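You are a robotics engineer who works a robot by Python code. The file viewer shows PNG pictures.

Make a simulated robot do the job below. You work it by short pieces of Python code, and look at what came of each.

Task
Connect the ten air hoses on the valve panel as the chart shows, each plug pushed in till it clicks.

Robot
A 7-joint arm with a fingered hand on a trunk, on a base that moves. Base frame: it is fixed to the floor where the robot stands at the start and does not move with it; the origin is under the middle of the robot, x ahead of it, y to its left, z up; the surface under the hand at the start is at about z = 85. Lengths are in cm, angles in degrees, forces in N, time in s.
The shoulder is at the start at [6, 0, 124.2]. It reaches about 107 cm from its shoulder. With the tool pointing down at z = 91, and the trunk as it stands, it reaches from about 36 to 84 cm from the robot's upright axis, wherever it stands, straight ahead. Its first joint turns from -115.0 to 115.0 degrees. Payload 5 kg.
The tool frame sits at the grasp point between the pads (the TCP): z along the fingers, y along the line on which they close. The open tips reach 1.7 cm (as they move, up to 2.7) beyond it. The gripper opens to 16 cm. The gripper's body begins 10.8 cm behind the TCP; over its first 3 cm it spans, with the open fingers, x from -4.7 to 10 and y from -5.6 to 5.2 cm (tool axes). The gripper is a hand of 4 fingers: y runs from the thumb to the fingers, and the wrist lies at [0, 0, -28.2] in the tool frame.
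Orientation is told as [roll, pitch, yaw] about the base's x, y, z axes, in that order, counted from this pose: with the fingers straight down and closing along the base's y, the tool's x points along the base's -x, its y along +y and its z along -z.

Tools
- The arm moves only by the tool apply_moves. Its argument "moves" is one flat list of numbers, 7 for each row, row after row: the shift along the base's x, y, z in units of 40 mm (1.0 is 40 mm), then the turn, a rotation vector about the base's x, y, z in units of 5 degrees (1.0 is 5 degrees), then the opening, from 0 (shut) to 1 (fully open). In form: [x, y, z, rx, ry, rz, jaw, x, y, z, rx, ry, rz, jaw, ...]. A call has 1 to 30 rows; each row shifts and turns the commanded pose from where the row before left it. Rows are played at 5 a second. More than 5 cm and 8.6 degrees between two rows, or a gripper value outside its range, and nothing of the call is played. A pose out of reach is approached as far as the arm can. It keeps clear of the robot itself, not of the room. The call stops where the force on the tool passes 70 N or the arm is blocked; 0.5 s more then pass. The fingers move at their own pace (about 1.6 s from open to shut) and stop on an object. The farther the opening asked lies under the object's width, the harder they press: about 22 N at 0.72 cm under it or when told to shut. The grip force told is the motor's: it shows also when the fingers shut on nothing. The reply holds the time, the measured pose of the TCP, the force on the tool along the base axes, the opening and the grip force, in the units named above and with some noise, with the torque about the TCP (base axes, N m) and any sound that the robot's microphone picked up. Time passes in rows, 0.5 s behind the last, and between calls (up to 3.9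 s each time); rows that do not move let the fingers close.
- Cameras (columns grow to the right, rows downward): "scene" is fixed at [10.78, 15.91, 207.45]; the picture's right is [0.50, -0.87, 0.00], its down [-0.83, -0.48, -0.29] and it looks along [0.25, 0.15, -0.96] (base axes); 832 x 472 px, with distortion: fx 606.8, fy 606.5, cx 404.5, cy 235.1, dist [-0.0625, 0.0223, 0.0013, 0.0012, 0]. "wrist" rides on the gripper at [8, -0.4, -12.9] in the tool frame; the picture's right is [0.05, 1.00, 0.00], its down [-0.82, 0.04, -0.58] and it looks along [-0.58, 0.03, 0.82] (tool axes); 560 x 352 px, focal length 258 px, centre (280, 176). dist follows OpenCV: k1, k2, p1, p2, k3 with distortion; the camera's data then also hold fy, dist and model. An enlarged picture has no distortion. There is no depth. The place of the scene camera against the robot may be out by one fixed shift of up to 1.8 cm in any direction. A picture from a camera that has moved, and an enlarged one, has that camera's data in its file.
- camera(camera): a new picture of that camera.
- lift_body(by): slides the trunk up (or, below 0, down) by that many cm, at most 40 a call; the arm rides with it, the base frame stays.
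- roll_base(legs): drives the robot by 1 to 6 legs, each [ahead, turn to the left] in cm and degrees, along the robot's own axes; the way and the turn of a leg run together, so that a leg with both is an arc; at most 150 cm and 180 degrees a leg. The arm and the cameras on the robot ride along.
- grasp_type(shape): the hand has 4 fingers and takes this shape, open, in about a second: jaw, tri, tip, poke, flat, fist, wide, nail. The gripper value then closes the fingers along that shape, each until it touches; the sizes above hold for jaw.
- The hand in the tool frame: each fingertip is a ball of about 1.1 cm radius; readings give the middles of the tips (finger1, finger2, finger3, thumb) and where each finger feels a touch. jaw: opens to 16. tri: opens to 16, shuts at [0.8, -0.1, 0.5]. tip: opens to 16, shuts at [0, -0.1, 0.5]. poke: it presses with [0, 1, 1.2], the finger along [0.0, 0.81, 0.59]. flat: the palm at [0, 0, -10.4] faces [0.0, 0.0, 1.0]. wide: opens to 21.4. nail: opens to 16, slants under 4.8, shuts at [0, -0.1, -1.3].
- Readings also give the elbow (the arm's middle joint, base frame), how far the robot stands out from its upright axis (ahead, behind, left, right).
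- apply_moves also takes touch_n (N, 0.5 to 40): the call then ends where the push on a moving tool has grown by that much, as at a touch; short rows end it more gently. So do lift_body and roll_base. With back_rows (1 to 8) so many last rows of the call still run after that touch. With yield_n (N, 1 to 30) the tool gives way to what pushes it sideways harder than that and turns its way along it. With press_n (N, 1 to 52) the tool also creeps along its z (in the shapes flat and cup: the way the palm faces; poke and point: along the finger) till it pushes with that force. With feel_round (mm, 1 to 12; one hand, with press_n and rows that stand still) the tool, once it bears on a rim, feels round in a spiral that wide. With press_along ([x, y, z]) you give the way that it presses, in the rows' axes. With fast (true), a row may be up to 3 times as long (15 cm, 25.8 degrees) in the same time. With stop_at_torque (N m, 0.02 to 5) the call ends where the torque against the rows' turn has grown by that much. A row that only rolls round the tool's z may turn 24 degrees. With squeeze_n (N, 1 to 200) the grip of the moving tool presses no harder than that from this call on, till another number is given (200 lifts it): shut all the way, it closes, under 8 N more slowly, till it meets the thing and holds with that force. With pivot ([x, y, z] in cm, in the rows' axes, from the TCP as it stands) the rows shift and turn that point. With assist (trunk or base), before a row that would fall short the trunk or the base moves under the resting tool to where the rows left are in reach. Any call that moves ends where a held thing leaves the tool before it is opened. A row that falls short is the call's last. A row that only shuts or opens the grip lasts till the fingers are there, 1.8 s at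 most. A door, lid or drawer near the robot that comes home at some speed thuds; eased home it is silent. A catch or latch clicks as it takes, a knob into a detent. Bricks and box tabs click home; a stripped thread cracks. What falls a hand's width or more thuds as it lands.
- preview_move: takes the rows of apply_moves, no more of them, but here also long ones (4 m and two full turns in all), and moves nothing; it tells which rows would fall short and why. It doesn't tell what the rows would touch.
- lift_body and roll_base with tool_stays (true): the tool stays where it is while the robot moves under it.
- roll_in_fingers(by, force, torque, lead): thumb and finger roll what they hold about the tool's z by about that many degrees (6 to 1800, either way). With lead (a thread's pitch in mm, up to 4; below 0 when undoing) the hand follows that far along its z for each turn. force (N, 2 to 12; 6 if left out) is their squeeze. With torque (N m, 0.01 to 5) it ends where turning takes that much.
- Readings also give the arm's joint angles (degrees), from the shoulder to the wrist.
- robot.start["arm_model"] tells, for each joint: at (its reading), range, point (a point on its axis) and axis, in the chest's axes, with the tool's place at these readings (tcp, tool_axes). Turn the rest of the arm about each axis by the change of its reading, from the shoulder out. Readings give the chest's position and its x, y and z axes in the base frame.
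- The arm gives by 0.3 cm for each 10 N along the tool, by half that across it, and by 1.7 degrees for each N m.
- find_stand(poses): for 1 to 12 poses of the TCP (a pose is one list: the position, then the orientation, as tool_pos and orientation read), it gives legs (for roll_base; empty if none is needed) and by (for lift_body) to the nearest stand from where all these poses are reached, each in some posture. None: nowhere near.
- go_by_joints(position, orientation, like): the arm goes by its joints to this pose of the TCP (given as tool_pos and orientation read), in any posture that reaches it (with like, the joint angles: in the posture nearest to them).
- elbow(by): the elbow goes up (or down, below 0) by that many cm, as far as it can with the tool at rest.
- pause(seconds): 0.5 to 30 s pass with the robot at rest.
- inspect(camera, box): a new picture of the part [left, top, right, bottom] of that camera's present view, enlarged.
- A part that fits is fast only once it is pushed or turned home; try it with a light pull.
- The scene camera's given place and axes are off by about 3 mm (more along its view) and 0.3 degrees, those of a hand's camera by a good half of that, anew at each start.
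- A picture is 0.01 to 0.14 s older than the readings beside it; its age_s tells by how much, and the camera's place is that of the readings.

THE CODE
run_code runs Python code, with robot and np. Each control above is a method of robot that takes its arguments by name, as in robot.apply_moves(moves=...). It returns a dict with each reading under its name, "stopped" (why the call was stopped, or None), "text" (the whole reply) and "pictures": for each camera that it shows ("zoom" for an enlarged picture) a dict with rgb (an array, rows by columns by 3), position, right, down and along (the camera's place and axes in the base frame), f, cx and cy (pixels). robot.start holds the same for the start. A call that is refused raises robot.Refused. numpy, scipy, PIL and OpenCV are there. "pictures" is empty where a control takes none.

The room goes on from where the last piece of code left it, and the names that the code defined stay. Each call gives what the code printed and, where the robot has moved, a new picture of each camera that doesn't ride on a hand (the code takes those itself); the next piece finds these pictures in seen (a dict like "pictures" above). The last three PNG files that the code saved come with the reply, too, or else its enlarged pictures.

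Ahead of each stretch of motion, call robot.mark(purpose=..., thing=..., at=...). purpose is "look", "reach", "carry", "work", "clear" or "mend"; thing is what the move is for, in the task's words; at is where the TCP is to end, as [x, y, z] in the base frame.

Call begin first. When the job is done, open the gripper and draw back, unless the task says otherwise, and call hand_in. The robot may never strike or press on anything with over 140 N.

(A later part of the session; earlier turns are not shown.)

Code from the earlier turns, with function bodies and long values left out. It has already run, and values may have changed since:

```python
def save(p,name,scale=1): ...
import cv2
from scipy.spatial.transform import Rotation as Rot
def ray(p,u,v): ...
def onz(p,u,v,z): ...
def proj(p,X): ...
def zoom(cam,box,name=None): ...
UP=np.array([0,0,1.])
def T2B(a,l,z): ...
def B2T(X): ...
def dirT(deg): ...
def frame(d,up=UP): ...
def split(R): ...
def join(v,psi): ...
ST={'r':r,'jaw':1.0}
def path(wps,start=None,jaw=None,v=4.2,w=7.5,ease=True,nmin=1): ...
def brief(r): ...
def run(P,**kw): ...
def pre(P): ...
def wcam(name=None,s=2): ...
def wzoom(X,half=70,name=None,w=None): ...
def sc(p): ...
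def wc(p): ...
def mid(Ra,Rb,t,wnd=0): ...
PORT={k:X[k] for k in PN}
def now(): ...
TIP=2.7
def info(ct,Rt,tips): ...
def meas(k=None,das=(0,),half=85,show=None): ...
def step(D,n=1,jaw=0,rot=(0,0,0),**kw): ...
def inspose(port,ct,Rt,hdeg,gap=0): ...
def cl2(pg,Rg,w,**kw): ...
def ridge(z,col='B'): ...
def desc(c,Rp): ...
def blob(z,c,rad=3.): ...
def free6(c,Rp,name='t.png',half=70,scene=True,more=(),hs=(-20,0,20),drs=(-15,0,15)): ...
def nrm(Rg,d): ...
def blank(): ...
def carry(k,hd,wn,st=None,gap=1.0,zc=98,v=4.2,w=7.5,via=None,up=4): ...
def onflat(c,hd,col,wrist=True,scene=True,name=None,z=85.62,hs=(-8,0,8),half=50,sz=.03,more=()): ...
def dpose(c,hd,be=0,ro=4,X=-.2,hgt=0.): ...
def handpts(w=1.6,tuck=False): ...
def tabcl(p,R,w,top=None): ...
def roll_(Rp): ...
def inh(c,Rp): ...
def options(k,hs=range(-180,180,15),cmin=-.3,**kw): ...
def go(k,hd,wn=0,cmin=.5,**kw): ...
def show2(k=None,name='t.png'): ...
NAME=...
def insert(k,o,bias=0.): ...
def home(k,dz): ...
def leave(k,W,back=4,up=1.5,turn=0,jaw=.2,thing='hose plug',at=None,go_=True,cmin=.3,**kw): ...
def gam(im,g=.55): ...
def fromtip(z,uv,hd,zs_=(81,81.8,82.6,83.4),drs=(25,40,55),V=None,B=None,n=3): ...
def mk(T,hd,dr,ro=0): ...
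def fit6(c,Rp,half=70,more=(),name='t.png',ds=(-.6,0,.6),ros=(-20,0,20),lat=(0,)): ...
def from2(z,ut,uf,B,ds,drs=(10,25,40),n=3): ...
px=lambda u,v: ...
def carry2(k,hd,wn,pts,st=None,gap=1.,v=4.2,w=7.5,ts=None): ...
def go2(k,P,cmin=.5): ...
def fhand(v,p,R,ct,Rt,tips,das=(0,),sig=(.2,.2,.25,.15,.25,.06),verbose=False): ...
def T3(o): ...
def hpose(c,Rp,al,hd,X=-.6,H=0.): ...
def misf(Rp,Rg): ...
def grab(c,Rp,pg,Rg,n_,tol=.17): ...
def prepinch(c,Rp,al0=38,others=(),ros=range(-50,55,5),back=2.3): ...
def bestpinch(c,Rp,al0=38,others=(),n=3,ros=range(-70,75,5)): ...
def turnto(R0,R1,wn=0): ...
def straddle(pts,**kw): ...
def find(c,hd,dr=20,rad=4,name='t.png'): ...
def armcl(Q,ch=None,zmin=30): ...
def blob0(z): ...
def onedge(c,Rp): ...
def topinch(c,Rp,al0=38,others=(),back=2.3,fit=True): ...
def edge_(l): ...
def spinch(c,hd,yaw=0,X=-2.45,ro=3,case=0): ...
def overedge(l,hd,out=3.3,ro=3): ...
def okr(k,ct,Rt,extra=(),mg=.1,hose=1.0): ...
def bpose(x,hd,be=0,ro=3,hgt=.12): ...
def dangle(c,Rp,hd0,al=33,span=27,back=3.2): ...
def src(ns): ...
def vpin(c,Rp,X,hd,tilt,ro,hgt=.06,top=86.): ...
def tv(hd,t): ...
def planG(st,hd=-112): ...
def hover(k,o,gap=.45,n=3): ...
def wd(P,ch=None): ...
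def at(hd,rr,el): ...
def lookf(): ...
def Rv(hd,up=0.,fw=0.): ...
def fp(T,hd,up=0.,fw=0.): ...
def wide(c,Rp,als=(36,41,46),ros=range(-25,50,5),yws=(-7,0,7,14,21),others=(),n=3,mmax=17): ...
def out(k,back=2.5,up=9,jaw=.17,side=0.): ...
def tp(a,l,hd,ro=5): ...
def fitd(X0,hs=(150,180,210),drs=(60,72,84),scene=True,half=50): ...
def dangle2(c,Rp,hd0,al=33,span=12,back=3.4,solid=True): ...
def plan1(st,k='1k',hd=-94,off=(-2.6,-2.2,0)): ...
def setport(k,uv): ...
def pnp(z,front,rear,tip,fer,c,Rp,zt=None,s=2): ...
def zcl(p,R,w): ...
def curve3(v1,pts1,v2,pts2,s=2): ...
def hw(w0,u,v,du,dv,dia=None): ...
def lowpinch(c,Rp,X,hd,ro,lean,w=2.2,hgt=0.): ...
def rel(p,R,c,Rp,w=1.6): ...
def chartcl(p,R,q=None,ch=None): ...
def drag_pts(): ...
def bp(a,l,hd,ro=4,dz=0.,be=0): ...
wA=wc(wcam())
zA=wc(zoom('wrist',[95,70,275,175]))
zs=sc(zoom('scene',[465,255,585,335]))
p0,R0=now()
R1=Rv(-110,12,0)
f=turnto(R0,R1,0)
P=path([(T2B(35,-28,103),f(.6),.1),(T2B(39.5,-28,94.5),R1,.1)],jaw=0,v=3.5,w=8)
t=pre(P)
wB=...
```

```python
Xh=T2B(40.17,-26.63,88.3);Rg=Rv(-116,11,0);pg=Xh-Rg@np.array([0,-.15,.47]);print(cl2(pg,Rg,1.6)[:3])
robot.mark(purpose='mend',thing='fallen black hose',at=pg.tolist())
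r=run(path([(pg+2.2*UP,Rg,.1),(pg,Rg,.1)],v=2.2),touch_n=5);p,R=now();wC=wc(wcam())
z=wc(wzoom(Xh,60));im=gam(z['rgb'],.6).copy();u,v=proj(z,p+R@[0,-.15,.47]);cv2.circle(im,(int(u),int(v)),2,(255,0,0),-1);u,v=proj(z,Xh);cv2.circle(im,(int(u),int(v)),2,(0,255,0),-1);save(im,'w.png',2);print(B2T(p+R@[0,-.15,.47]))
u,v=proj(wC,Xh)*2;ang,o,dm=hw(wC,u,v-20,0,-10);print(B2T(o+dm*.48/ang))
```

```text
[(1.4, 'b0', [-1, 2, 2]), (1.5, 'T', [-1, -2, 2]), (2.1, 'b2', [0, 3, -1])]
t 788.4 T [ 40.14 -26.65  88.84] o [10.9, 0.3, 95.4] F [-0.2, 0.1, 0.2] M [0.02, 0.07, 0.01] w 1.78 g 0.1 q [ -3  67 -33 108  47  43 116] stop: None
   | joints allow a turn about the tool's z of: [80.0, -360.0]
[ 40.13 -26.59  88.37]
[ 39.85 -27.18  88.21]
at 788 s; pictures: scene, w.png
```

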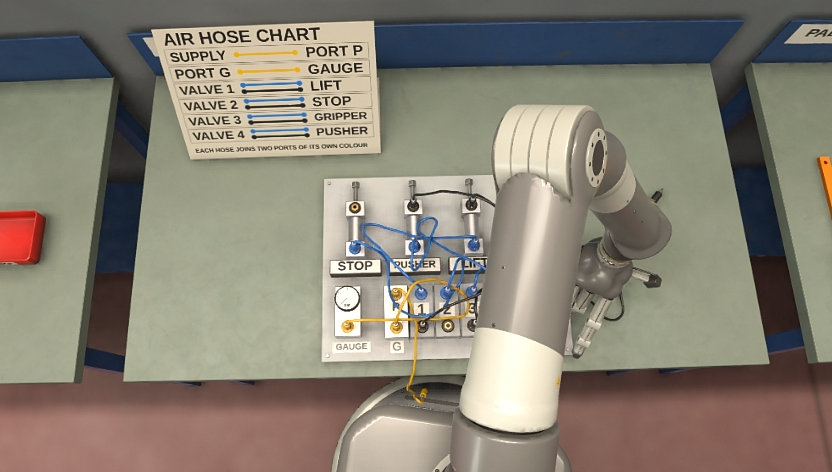

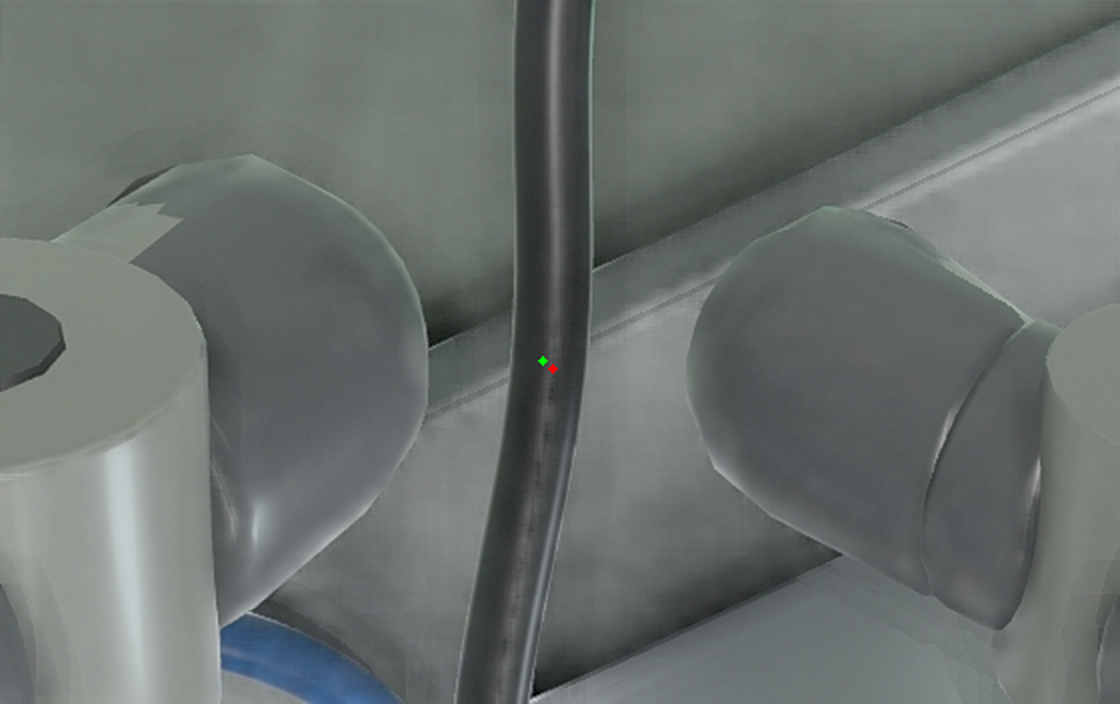

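```python
r=step([0,0,0],1,0,squeeze_n=8);brief(r)
if r['width']>.1:
    p,R=now();va,qa=split(R)
    P=path([(T2B(40,-29,93),R,0),(T2B(39.5,-36,96),join(va*.6,qa+8),0),(T2B(39,-46,99),join(va*.2,qa+25),0)],jaw=0,v=2.5,w=6);print(pre(P))
    robot.mark(purpose='mend',thing='fallen black hose',at=P[-1][0].tolist());r=run(P,touch_n=5)
wcam('w.png')
```

```text
t 789.7 T [ 40.13 -26.62  88.84] o [10.9, 0.3, 95.4] F [0.4, 0.4, 0.6] M [-0.02, 0.0, -0.02] w 0.01 g 8.4 q [ -3  67 -33 108  47  43 116] stop: None
   | mean force: [0.23, 0.11, 0.11]
   | joints allow a turn about the tool's z of: [80.0, -360.0]
at 790 s; pictures: scene, w.png
```

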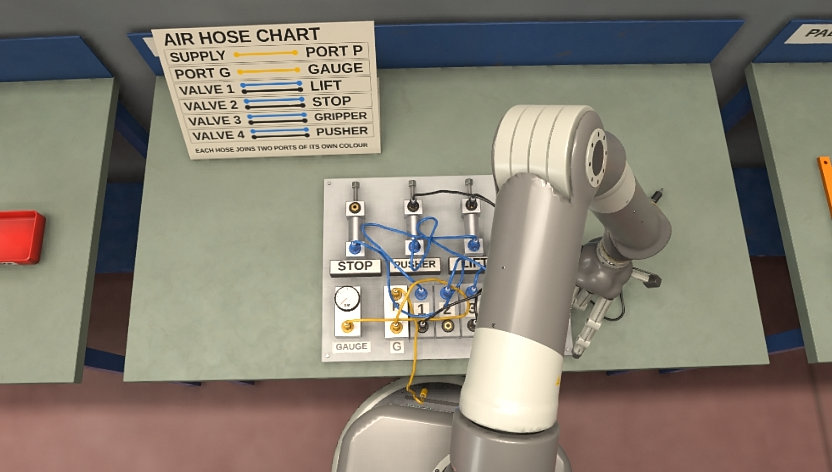

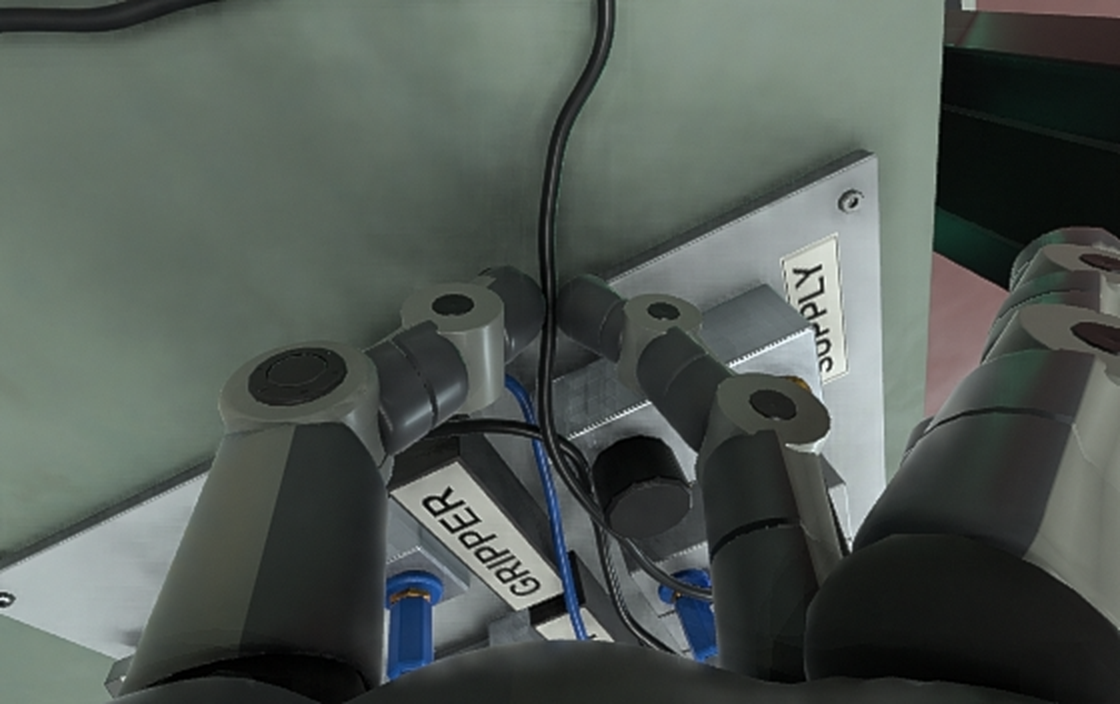

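```python
p,R=now();va,qa=split(R)
P=path([(T2B(40,-28.5,95),R,0),(T2B(38.5,-35,101),join(va*.6,qa+8),0),(T2B(36,-45,105),join(va*.2,qa+20),0)],jaw=0,v=3,w=6);print(pre(P))
robot.mark(purpose='mend',thing='fallen black hose',at=P[-1][0].tolist());r=run(P,touch_n=5)
wcam('w.png')
```

```text
every row is in reach
t 801.1 T [ 35.99 -45.01 105.15] o [2.5, -0.9, 115.5] F [-0.3, -0.4, 0.4] M [-0.01, -0.02, 0.0] w 0.01 g 8.0 q [ 16  50 -39 103  28  52  86] stop: None
   | joints allow a turn about the tool's z of: [140.0, -320.0]
at 801 s; pictures: scene, w.png
```

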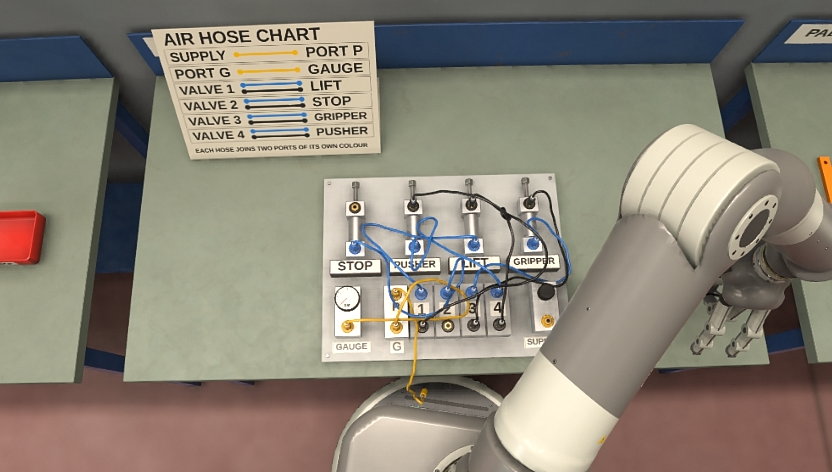

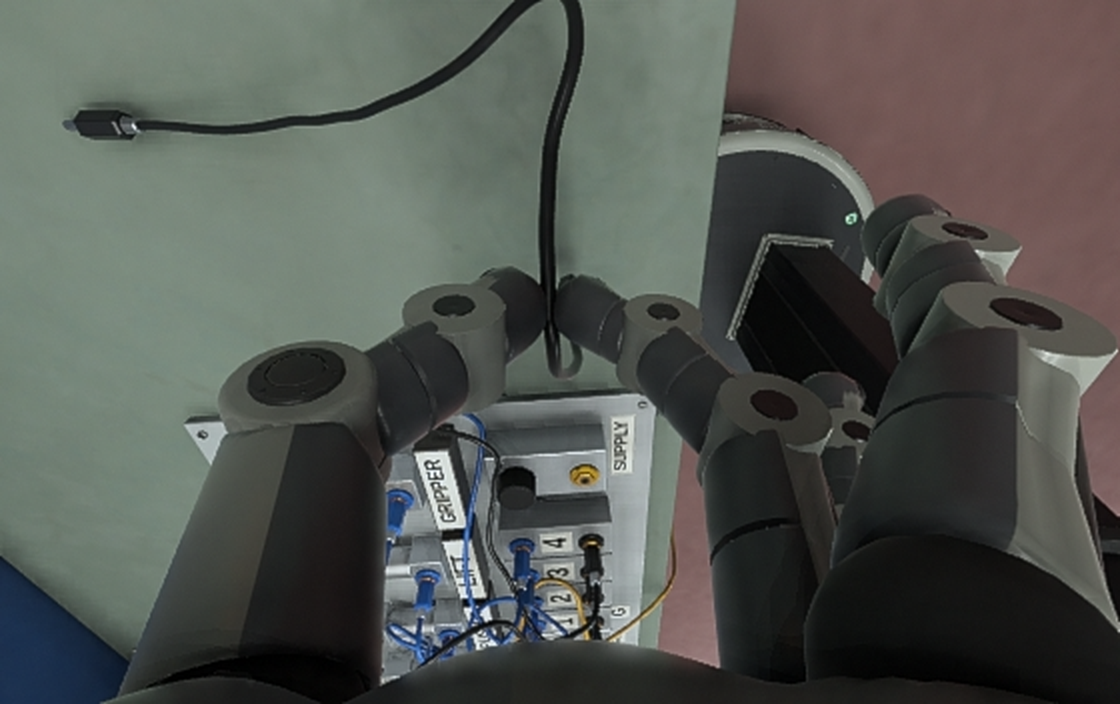

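```python
R1=Rv(15,4,0)
P=path([(T2B(34,-44,108),mid(now()[1],R1,.45),0),(T2B(29,-41,107),R1,0)],jaw=0,v=3,w=8);print(pre(P))
robot.mark(purpose='carry',thing='black hose plug to the bench edge',at=P[-1][0].tolist());r=run(P)
wcam('w.png')
```

```text
every row is in reach
t 808.0 T [ 29.01 -40.86 107.1 ] o [3.8, 0.3, -133.8] F [-0.4, -0.2, -0.5] M [-0.01, 0.0, -0.03] w 0.01 g 7.7 q [ 40  31 -11 123   6  27  -3] stop: None
   | joints allow a turn about the tool's z of: [240.0, -220.0]
at 808 s; pictures: scene, w.png
```

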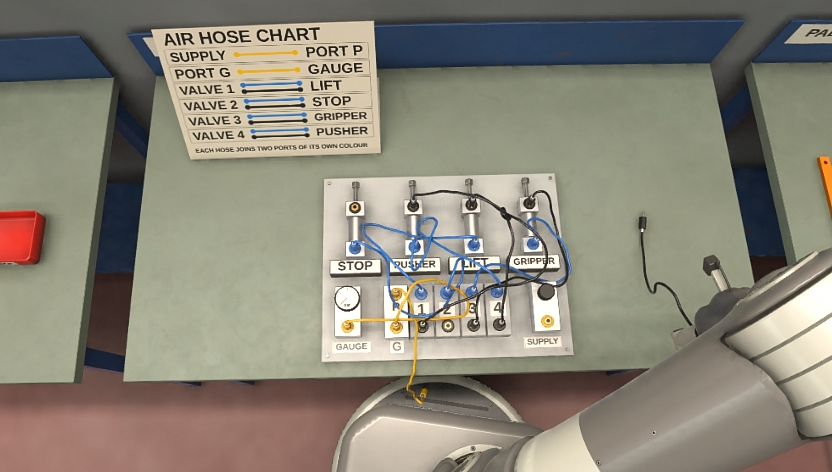

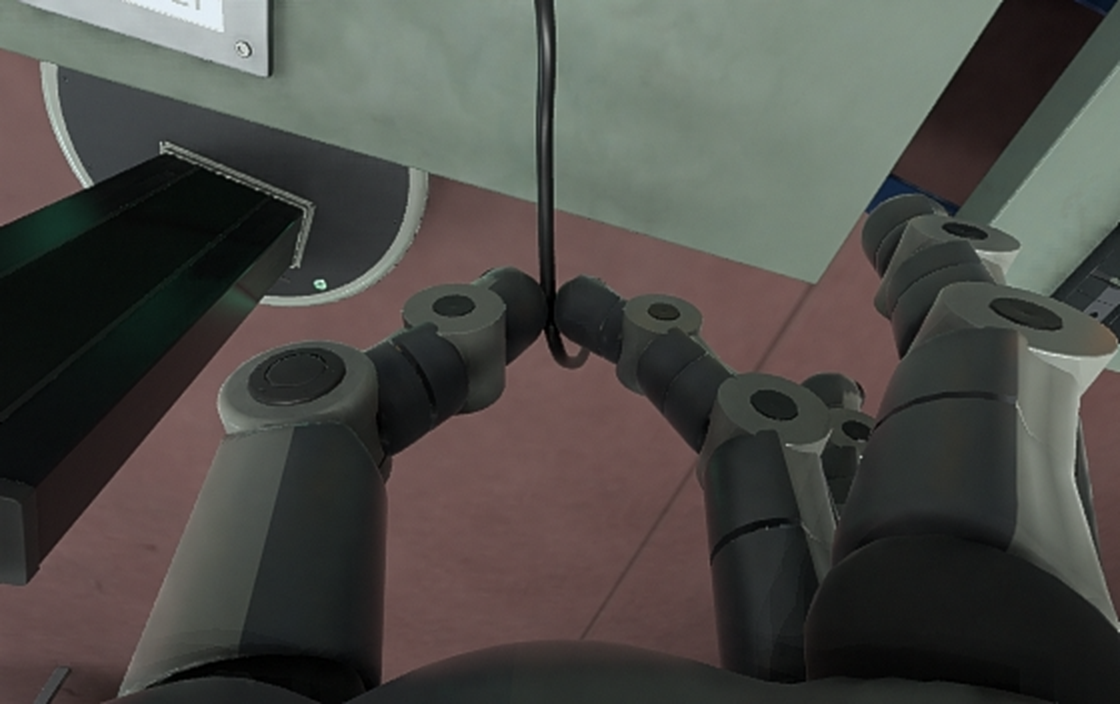

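```python
P=path([(T2B(30.5,-41,97),R1,0),(T2B(36.5,-41,88.2),Rv(14,5,0),0)],jaw=0,v=3,w=8);print(pre(P));r=run(P)
wcam('w.png')
```

```text
every row is in reach
t 813.9 T [ 36.16 -40.77  88.22] o [5.0, 0.0, -134.9] F [-0.2, -0.3, 0.1] M [-0.01, -0.01, 0.01] w 0.01 g 8.5 q [ 37  60  -6 108  17  10   5] stop: None
   | joints allow a turn about the tool's z of: [220.0, -250.0]
at 814 s; pictures: scene, w.png
```

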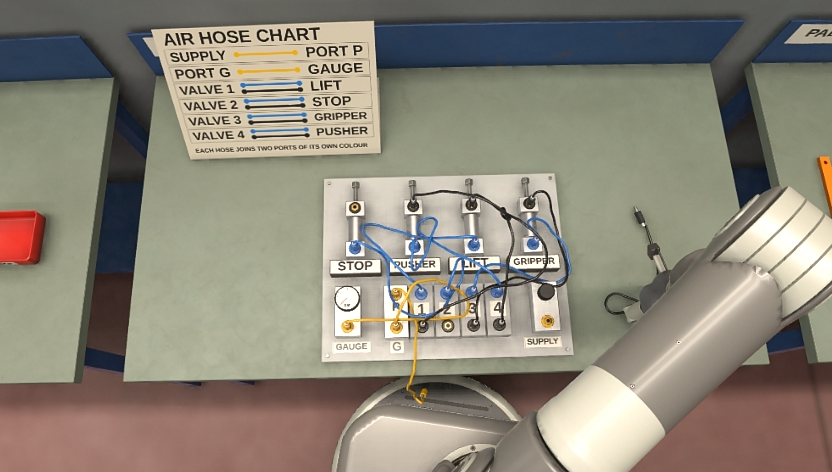

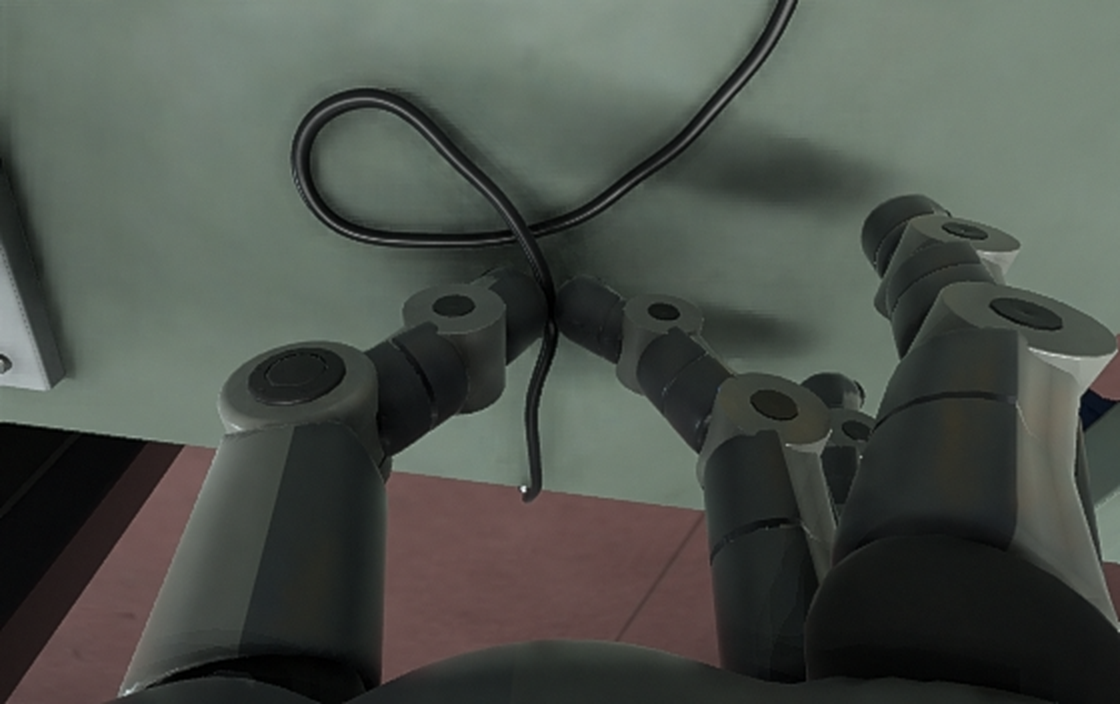

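```python
robot.mark(purpose='clear',thing='black hose',at=(now()[0]+4*UP).tolist())
r=step([0,0,0],2,.17);p0,R0=now();w=wc(wcam());print([B2T(onz(w,262,245,q)).round(1) for q in (79,81,83)])
X0=T2B(21.3,-42.5,79.5);Rp=frame(dirT(-170)*.3-UP*.95);pg,Rg,n_=hpose(X0,Rp,35,-135);f=turnto(R0,Rg,0)
P=path([(p0+5*UP,f(.06,0),.17),(T2B(26,-46,95),f(.5,.3),.17),(T2B(17.5,-48,89),f(.9,.85),.18),(pg+5.5*n_+1.5*UP,Rg,.18)],v=3.5,w=8.2);t=pre(P);print(len(P),t,[round(float(tabcl(a,b,2.8)),1) for a,b,j in P])
if t.startswith('every'):
    robot.mark(purpose='reach',thing='dangling hose plug',at=pg.tolist());run(P)
wD=wc(wcam('w.png'))
```

```text
[array([ 18.3, -44.7,  79. ]), array([ 20.6, -44.1,  81. ]), array([ 22.9, -43.4,  83. ])]
turn -151
22 every row is in reach [1.0, 2.7, 5.9, 6.5, 6.9, 7.3, 7.6, 7.8, 8.0, 8.1, 8.1, 8.1, 8.1, 7.6, 7.0, 6.4, 5.9, 5.5, 5.2, 4.5, 3.0, 2.7]
t 820.9 T [ 17.67 -46.49  83.52] o [11.2, -20.4, 72.6] F [-0.4, -0.2, -0.1] M [0.02, -0.04, -0.01] w 2.91 g 0.0 q [ 48  81 -33  84  40  68  88] stop: None
   | joints allow a turn about the tool's z of: [100.0, -320.0]
at 821 s; pictures: scene, w.png
```

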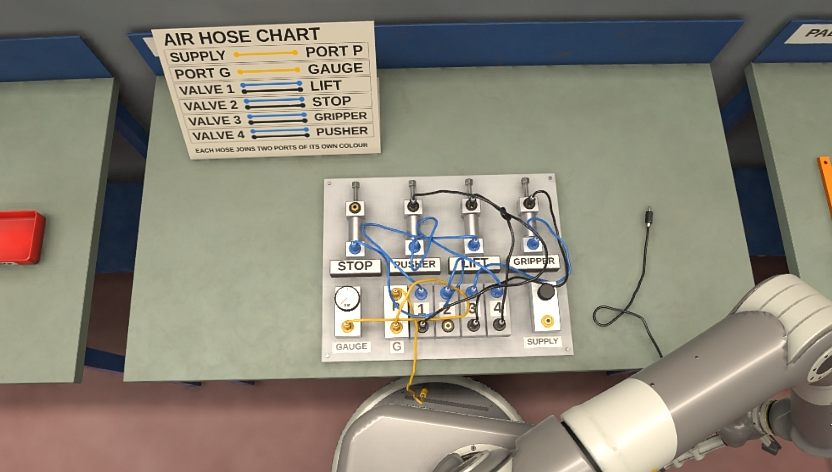

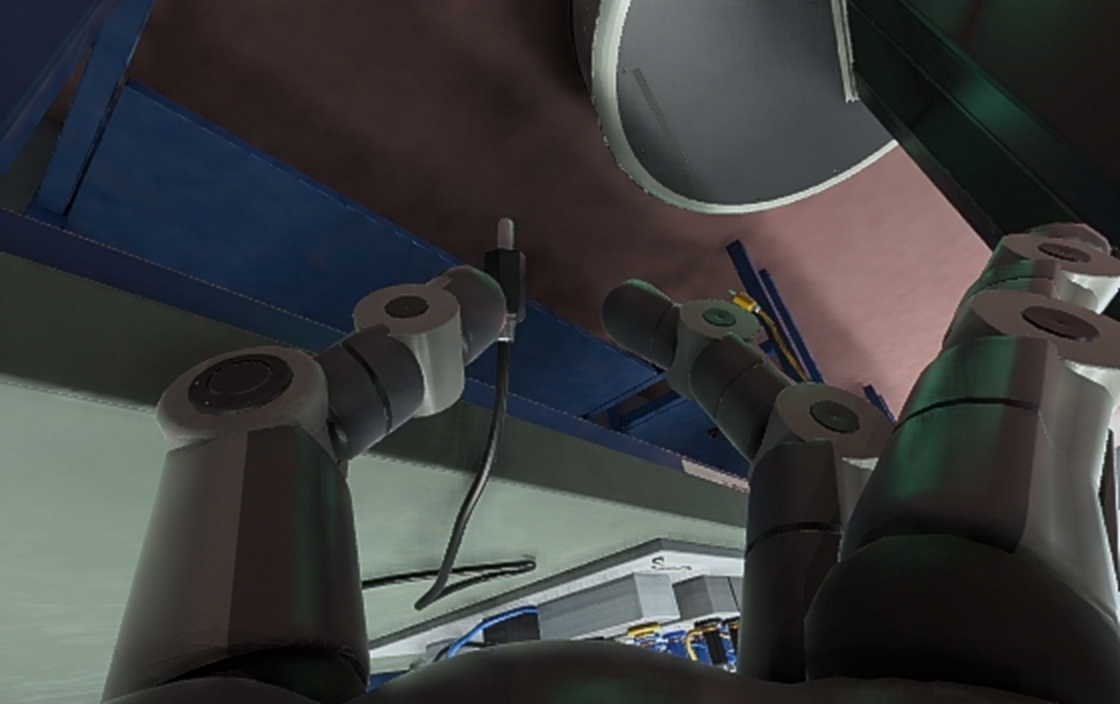

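```python
o,d=ray(wD,252.5,142);X0=o+d*19.8/(d@wD['along']);print(B2T(X0))
c,Rp=fitd(X0,hs=(170,200,230),drs=(45,57,70),scene=False);z=wc(wzoom(c,60));save(gam(z['rgb'],.45),'w.png',2)
```

```text
[ 20.5  -45.34  79.17]
[ 20.56 -45.35  79.32] hd -151 droop 64 roll -3 (0.9553571428571429, 3.5360748767852783)
at 821 s; pictures: t.png, w.png
```

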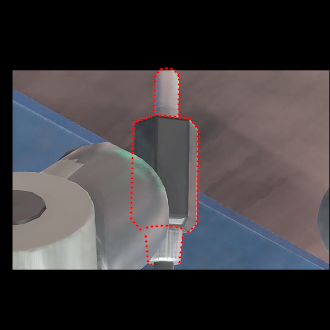

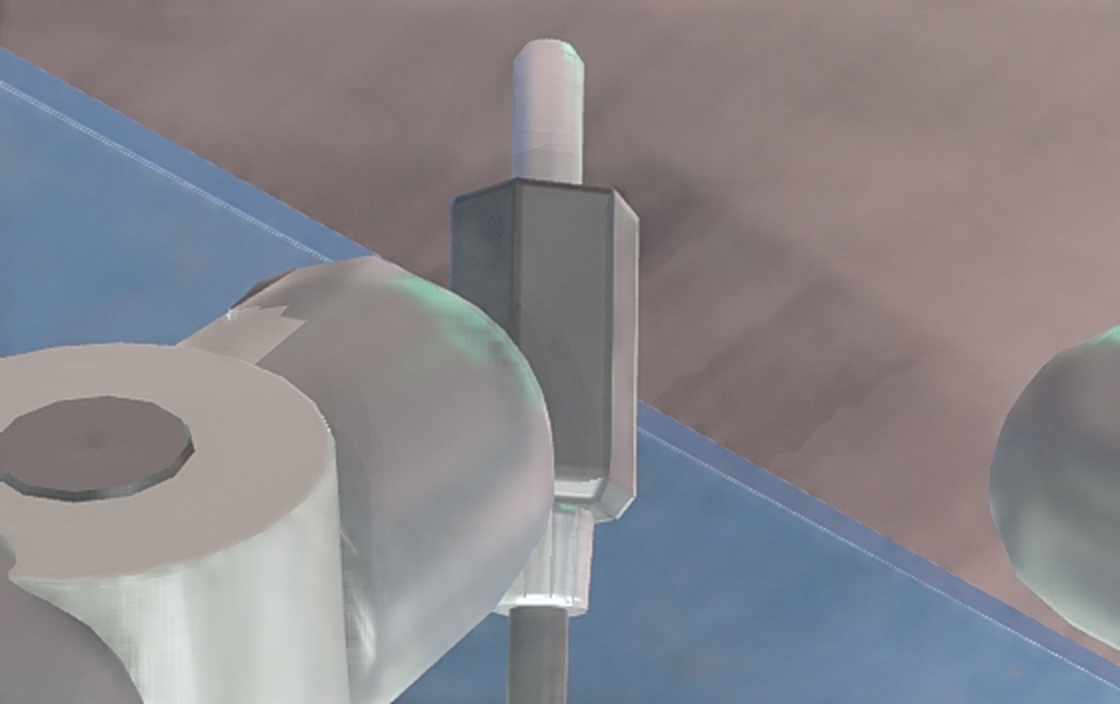

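```python
for h in range(-190,-100,6):
    pg,Rg,n_=hpose(c,Rp,35,h);print(h,round(misf(Rp,Rg)),round(float(tabcl(pg,Rg,2.4)),1),end=' | ')
blank()
```

```text
-190 15 -1.2 | -184 9 -0.2 | -178 2 1.1 | -172 4 2.4 | -166 11 2.3 | -160 17 1.8 | -154 24 1.1 | -148 29 0.4 | -142 23 -0.3 | -136 16 -1.0 | -130 10 -1.7 | -124 3 -1.7 | -118 3 -1.7 | -112 9 -1.7 | -106 15 -1.7 |
at 821 s; pictures: t.png
```

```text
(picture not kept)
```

```python
pg,Rg,n_=hpose(c,Rp,36,-174);P=path([(pg+3.2*n_,Rg,.18)],v=2.5);t=pre(P+[(pg,Rg,.15)]);print(t,[round(float(tabcl(a,b,2.8)),1) for a,b,j in P])
if t.startswith('every'):
    robot.mark(purpose='reach',thing='dangling hose plug',at=pg.tolist());run(P);c,Rp=fit6(c,Rp,name=None,lat=(-.3,0,.3))
    hd=min(range(-184,-163,2),key=lambda h:misf(Rp,hpose(c,Rp,36,h)[1]));pg,Rg,n_=hpose(c,Rp,36,hd);print(hd,misf(Rp,Rg),tabcl(pg,Rg,2.4))
    if tabcl(pg,Rg,2.4)>.3:
        r=run(path([(pg+1.7*n_,Rg,.17),(pg,Rg,.15)],v=1.4));p,R=now();ST['ct'],ST['Rt']=R.T@(c-p),R.T@Rp;print('pred',info(ST['ct'],ST['Rt'],r['fingertips']))
        meas();show2();z=wc(wzoom(c,70));save(gam(z['rgb'],.45),'w.png',2)
```

```text
every row is in reach [2.9, 3.1, 3.5, 3.9, 4.3, 4.8, 5.2, 5.6, 4.9]
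t 822.9 T [ 17.87 -45.02  81.6 ] o [-11.0, -11.1, 39.6] F [-0.5, 0.2, 0.0] M [-0.01, -0.02, 0.01] w 2.92 g 0.0 q [ 46  74 -26 114 112  43  67] stop: None
   | joints allow a turn about the tool's z of: [170.0, -260.0]
plug [ 20.85 -45.2   79.06] hd -153 droop 60 roll -6 q 0.91 s 4.5 2nd [ 20.85 -45.2   79.07]
-174 0.7902867049168378 1.5403834900726223
t 824.1 T [ 21.1  -45.02  80.1 ] o [-11.3, -8.3, 39.2] F [0.5, -0.4, 0.4] M [0.0, 0.0, -0.02] w 2.53 g 0.0 q [ 40  76 -24 112 118  38  71] stop: None
   | joints allow a turn about the tool's z of: [160.0, -270.0]
pred c [ 0.47 -0.11  0.93] alpha 36.2 side -0.0 pinch X -0.56 H -0.09
c [ 0.29 -0.12  1.16] alpha 36.7 side -0.1 pinch X -0.63 H 0.19 q 0.84 tilt 30.2
at 824 s; pictures: scene, t.png, w.png
```

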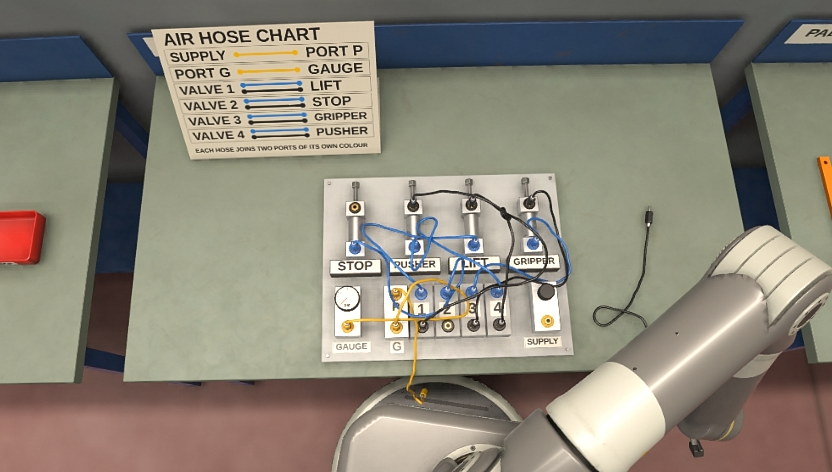

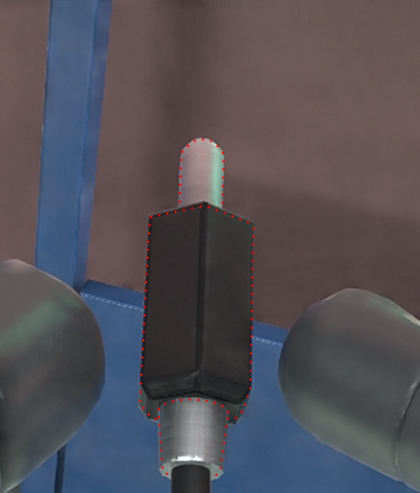

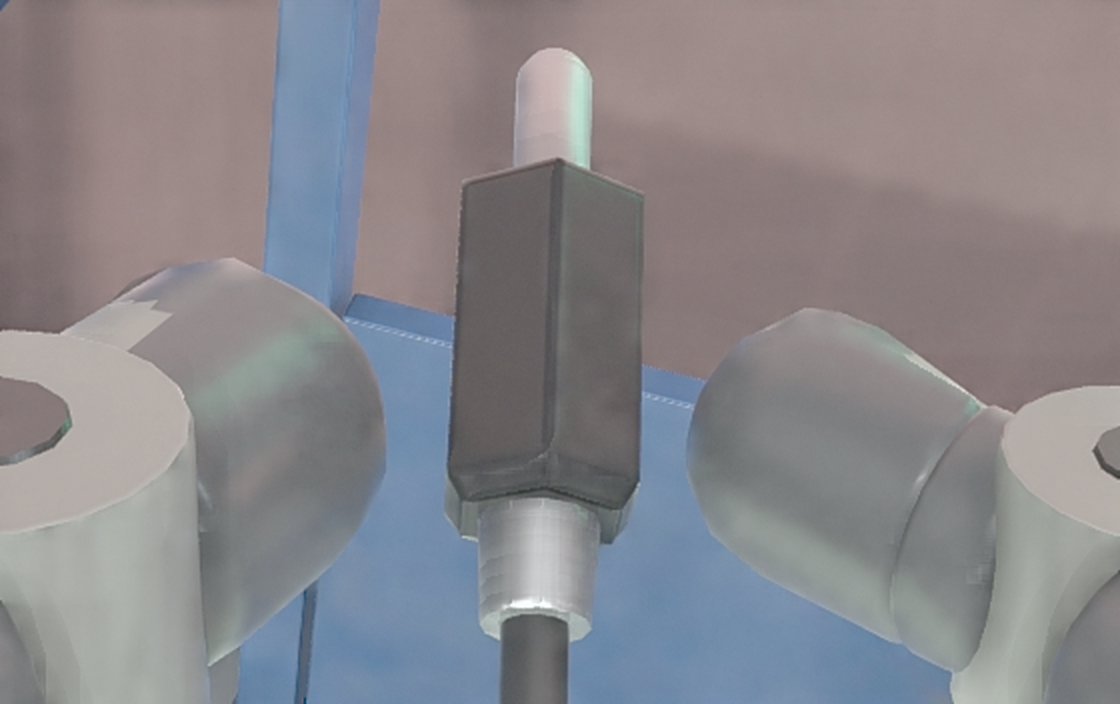

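```python
n_=nrm(R,Rp[:,0]);step(.22*n_,1,.15);r=step([0,0,0],1,0,squeeze_n=22);brief(r)
import re,ast
def tilt(n=12):
    T=[];F=[]
    for i in range(n):
        t=robot.preview_move(moves=[0,0,0,0,0,0,0.])['text'];ls={l.split(':')[0]:l.split(':',1)[1] for l in t.split('\n') if ':' in l}
        if 'touch' not in ls: print(t);return
        tc=ast.literal_eval(re.sub(r'-(?=[,\]])','None',ls['touch'].strip()));T.append([tc[1],tc[3]]);F.append(np.array(ast.literal_eval(ls['fingertips'].strip()))[[1,3]])
    D=np.array(T)-np.array(F);d=ST['Rt'][:,0];nn=np.cross(d,[0,1,0]);nn*=-np.sign(nn[2])/np.linalg.norm(nn);print('offset n',(D@nn).mean(0).round(2),'sd',(D@nn).std(0).round(2),'axial',(D@d).mean(0).round(2));return (D@nn).mean()
tilt();meas();show2();z=wc(wzoom(c,70));save(gam(z['rgb'],.45),'w.png',2)
```

```text
t 826.0 T [ 20.97 -44.89  80.01] o [-11.3, -8.2, 39.1] F [-0.1, -0.4, -0.3] M [0.0, 0.02, 0.02] w 0.79 g 21.8 q [ 40  75 -24 112 118  38  71] stop: None
   | mean force: [-0.05, -0.08, 0.03]
   | touch: [-, [-0.02, 0.73, 0.7], -, [0.01, -0.61, 0.35]]
   | joints allow a turn about the tool's z of: [160.0, -270.0]
every row is in reach
fingertips at the last pose, as now bent (base frame): [[32.3, -20.8, 77.8], [40.4, -26.3, 79.3], [37.2, -17.3, 78.5], [42.2, -28.7, 80.1]]
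c [ 0.26 -0.04  1.  ] alpha 36.5 side -3.1 pinch X -0.46 H 0.07 q 0.74 tilt 31.3
at 826 s; pictures: scene, t.png, w.png
```

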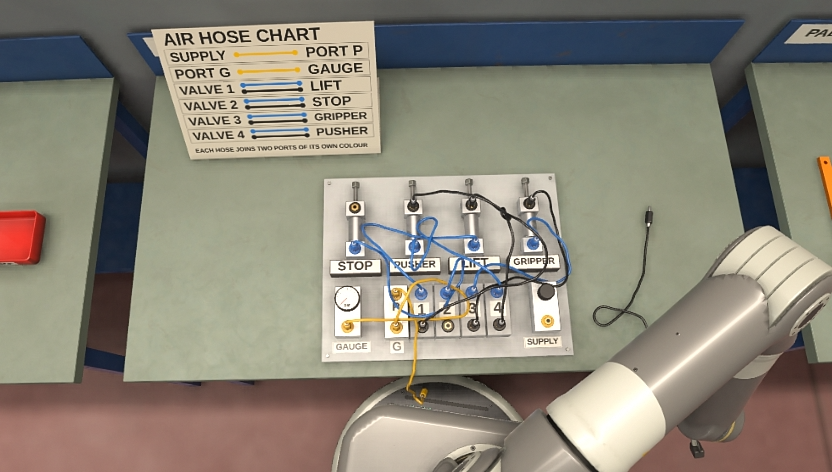

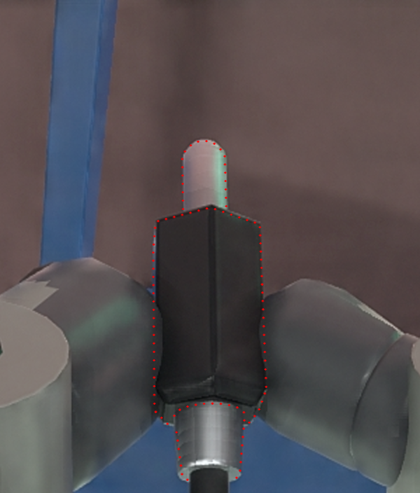

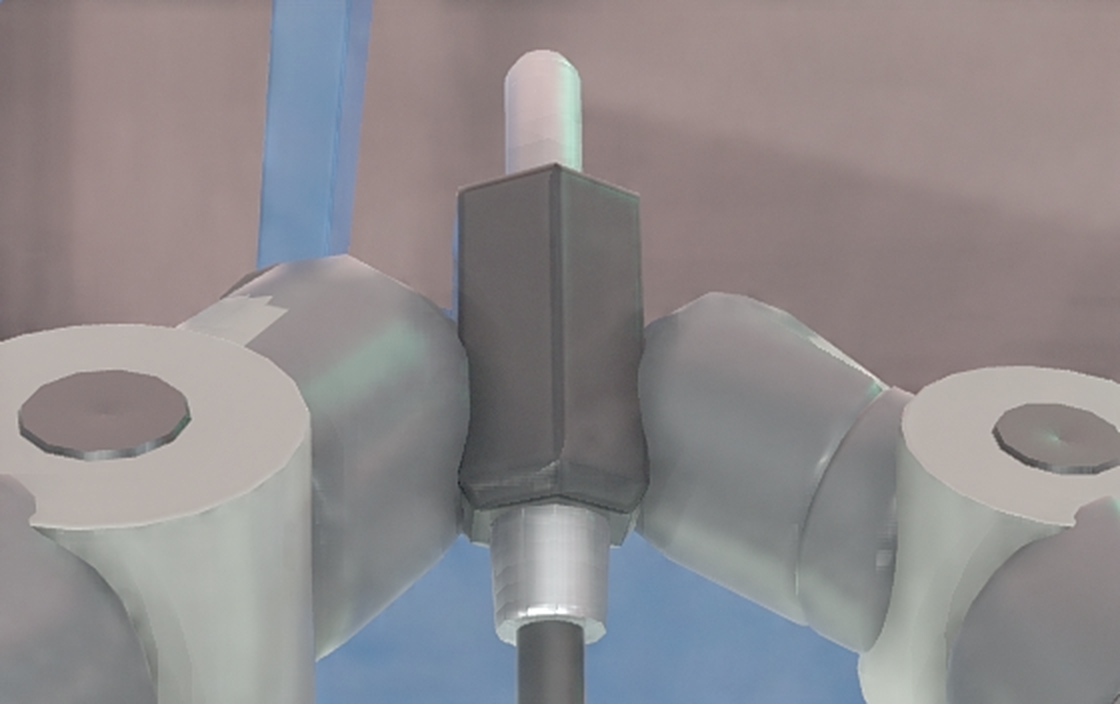

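```python
p0,R0=now();ct,Rt=ST['ct'],ST['Rt'];print(okr('2k',ct,Rt))
pi,Ri=inspose('2k',ct,Rt,-104,1.1);f=turnto(R0,Ri,0)
W=[(T2B(19.5,-44.5,89),f(.08),0),(T2B(23,-39,101),f(.35),0),(T2B(30,-26,108),f(.7),0),(T2B(33,-11,106),f(.94),0),(pi+T2B(-1.4,-1.3,4.2),Ri,0),(pi+T2B(-1.4,-.1,1.5),Ri,0),(pi,Ri,0)]
P=path(W,jaw=0,v=3.8,w=8);t=pre(P);print(len(P),t,wd(P),[cl2(a,b,1.4)[0][0] for a,b,j in P])
if t.startswith('every'):
    robot.mark(purpose='carry',thing='hose plug to port '+NAME['2k'],at=pi.tolist());r=run(P)
    p,R=now();z=wc(wzoom(p+R@(ct+1.3*Rt[:,0]),75));save(gam(z['rgb'],.6),'w.png',2);wcam('s.png');print(proj(z,PORT['2k'])*2)
    if r['width']>.5: o=meas('2k');show2('2k')
```

```text
-120..-100 -90..-85
turn 64
21 every row is in reach [50, 49, 47, 46, 45, 44, 44, 43, 43, 42, 41, 41, 40, 38, 37, 35, 34, 33, 32, 33, 35] [1.0, 1.5, 2.6, 4.5, 7.4, 10.1, 12.7, 15.0, 17.1, 18.4, 18.0, 16.6, 15.2, 12.9, 10.6, 9.0, 7.7, 5.2, 3.2, 1.8, 1.6]
t 830.4 T [33.51 -0.55 94.74] o [4.1, -36.2, 100.6] F [-0.4, -0.2, -0.4] M [0.02, 0.03, -0.04] w 0.78 g 22.4 q [ 22  55  -2 139  80  41  61] stop: None
   | touch: [-, [0.02, 0.63, 0.53], -, [0.01, -0.7, 0.43]]
   | joints allow a turn about the tool's z of: [110.0, -360.0]
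[536.83 124.47]
c [ 0.34 -0.07  0.89] alpha 39.5 side -2.9 pinch X -0.42 H -0.03 q 0.63 tilt 3.1  | tip-port [-0.36 -0.17  1.11] portshift [-0.03 -0.01 -0.04] 0.97
at 831 s; pictures: scene, w.png, s.png, t.png
```

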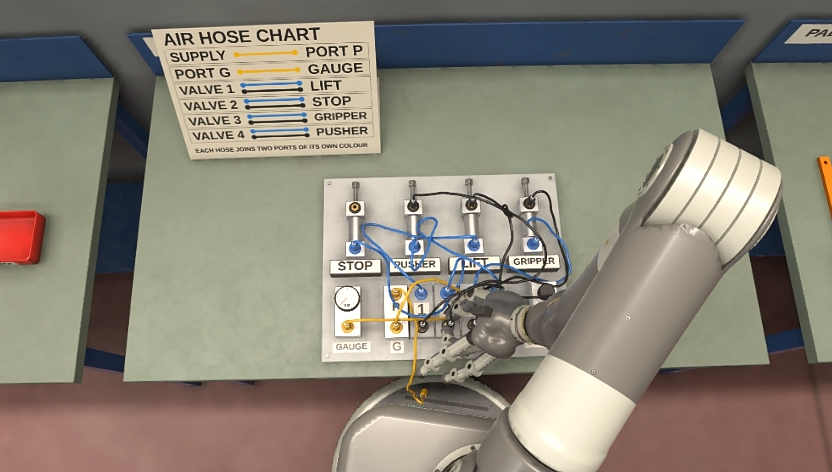

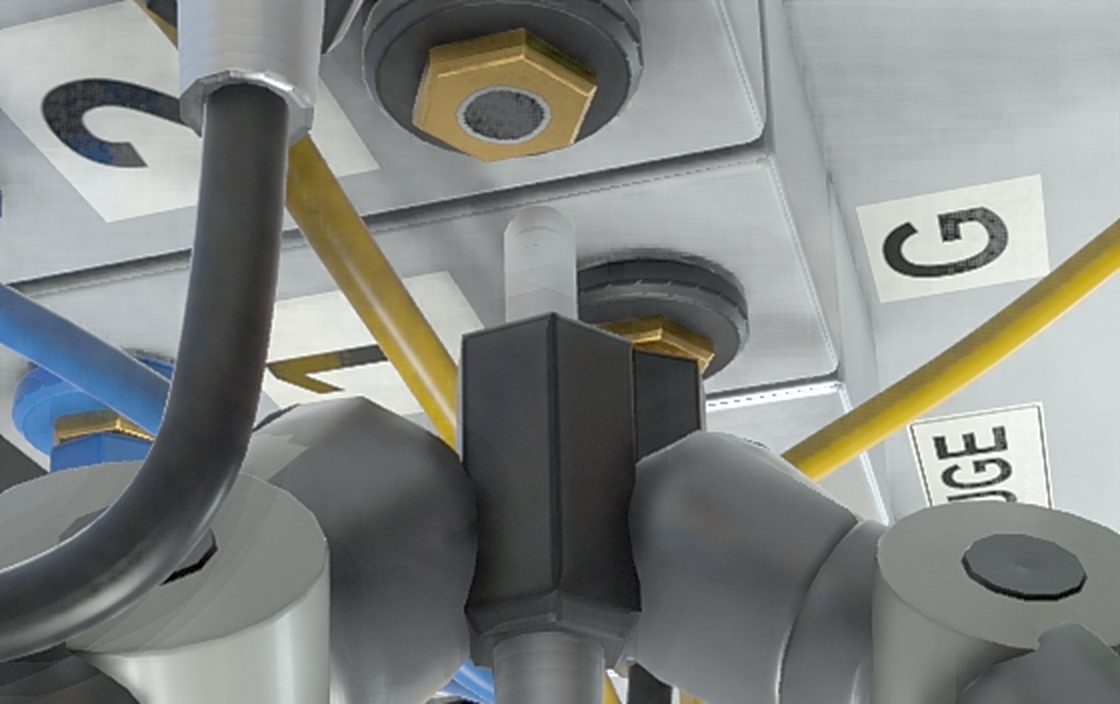

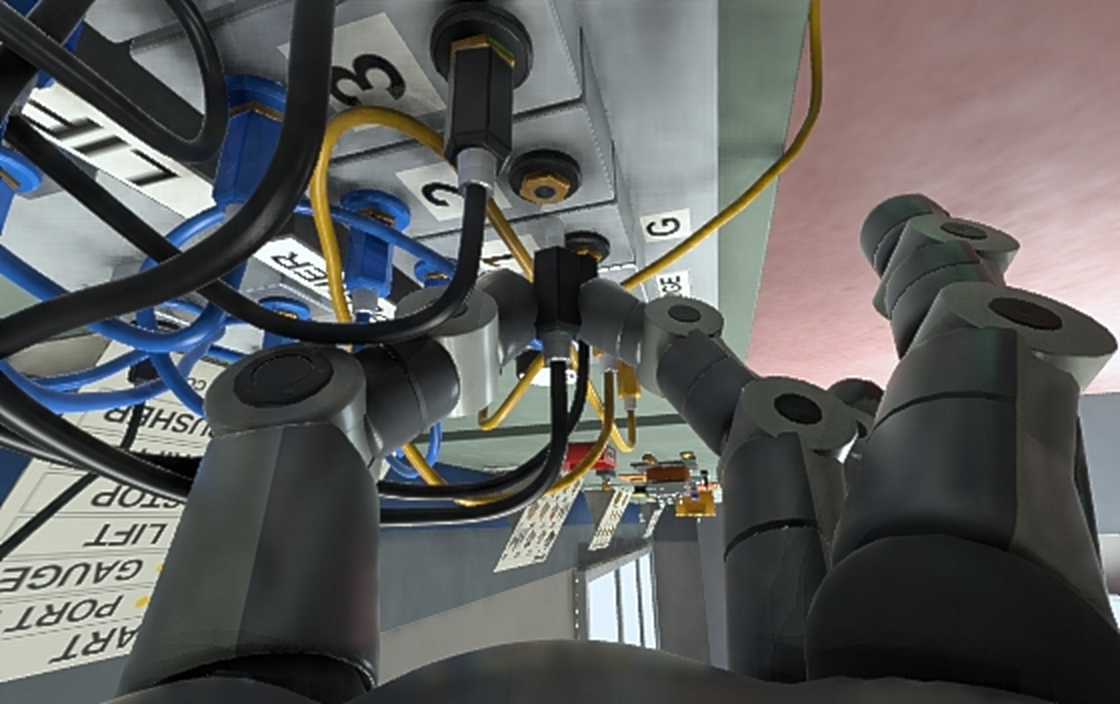

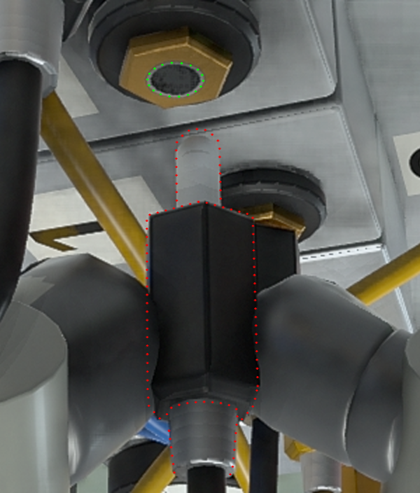

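```python
p,R=ST['pR'];ST['ct'],ST['Rt']=(ct+ST['ct'])/2,Rot.from_matrix([Rt,ST['Rt']]).mean().as_matrix();ct1,Rt1=ST['ct'],ST['Rt']
o=(p,R,p+R@(ct1+TIP*Rt1[:,0]),R@Rt1[:,0]);print(B2T(o[2]-ST['port']))
o=hover('2k',o);show2('2k');print(B2T(o[0]+o[1]@(ct1+TIP*Rt1[:,0])-ST['port']))
```

```text
[-0.33 -0.04  1.09]
t 831.3 T [33.93 -0.52 94.17] o [3.8, -37.3, 100.5] F [-0.2, 0.3, 0.5] M [0.0, -0.01, -0.01] w 0.78 g 21.9 q [ 23  57  -1 137  79  42  60] stop: None
   | touch: [-, [0.0, 0.71, 0.51], -, [-0.06, -0.66, 0.39]]
   | joints allow a turn about the tool's z of: [110.0, -360.0]
c [ 0.39 -0.07  0.78] alpha 35.0 side -3.1 pinch X -0.36 H -0.17 q 0.68 tilt 2.5  | tip-port [ 0.06 -0.19  0.62] portshift [-0.03 -0.04 -0.15] 0.97
[ 0.05 -0.16  0.54]
at 831 s; pictures: scene, t.png
```

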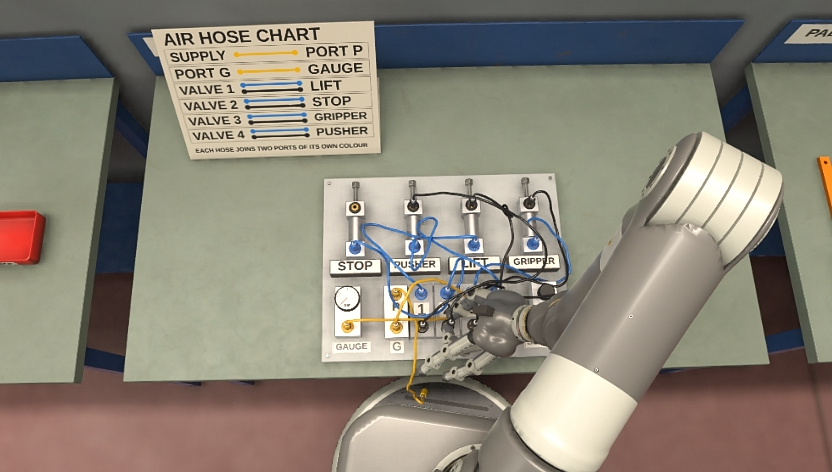

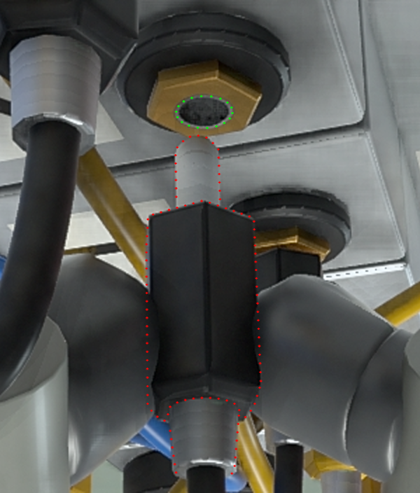

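```python
ST['ct'],ST['Rt']=ct1,Rt1;p,R=o[:2];o=(p,R,p+R@(ct1+TIP*Rt1[:,0]),R@Rt1[:,0])
print(insert('2k',o,0.))
```

```text
enter depth 0.37 F [0.4, -0.4, 6.2] None
c [ 0.34 -0.07  0.87] alpha 35.8 side -2.5 pinch X -0.40 H -0.08 q 0.59 tilt 1.7  | tip-port [ 0.03  0.1  -0.52] portshift [ 0.11 -0.04 -0.02] 0.46
False
at 833 s; pictures: scene, t.png
```

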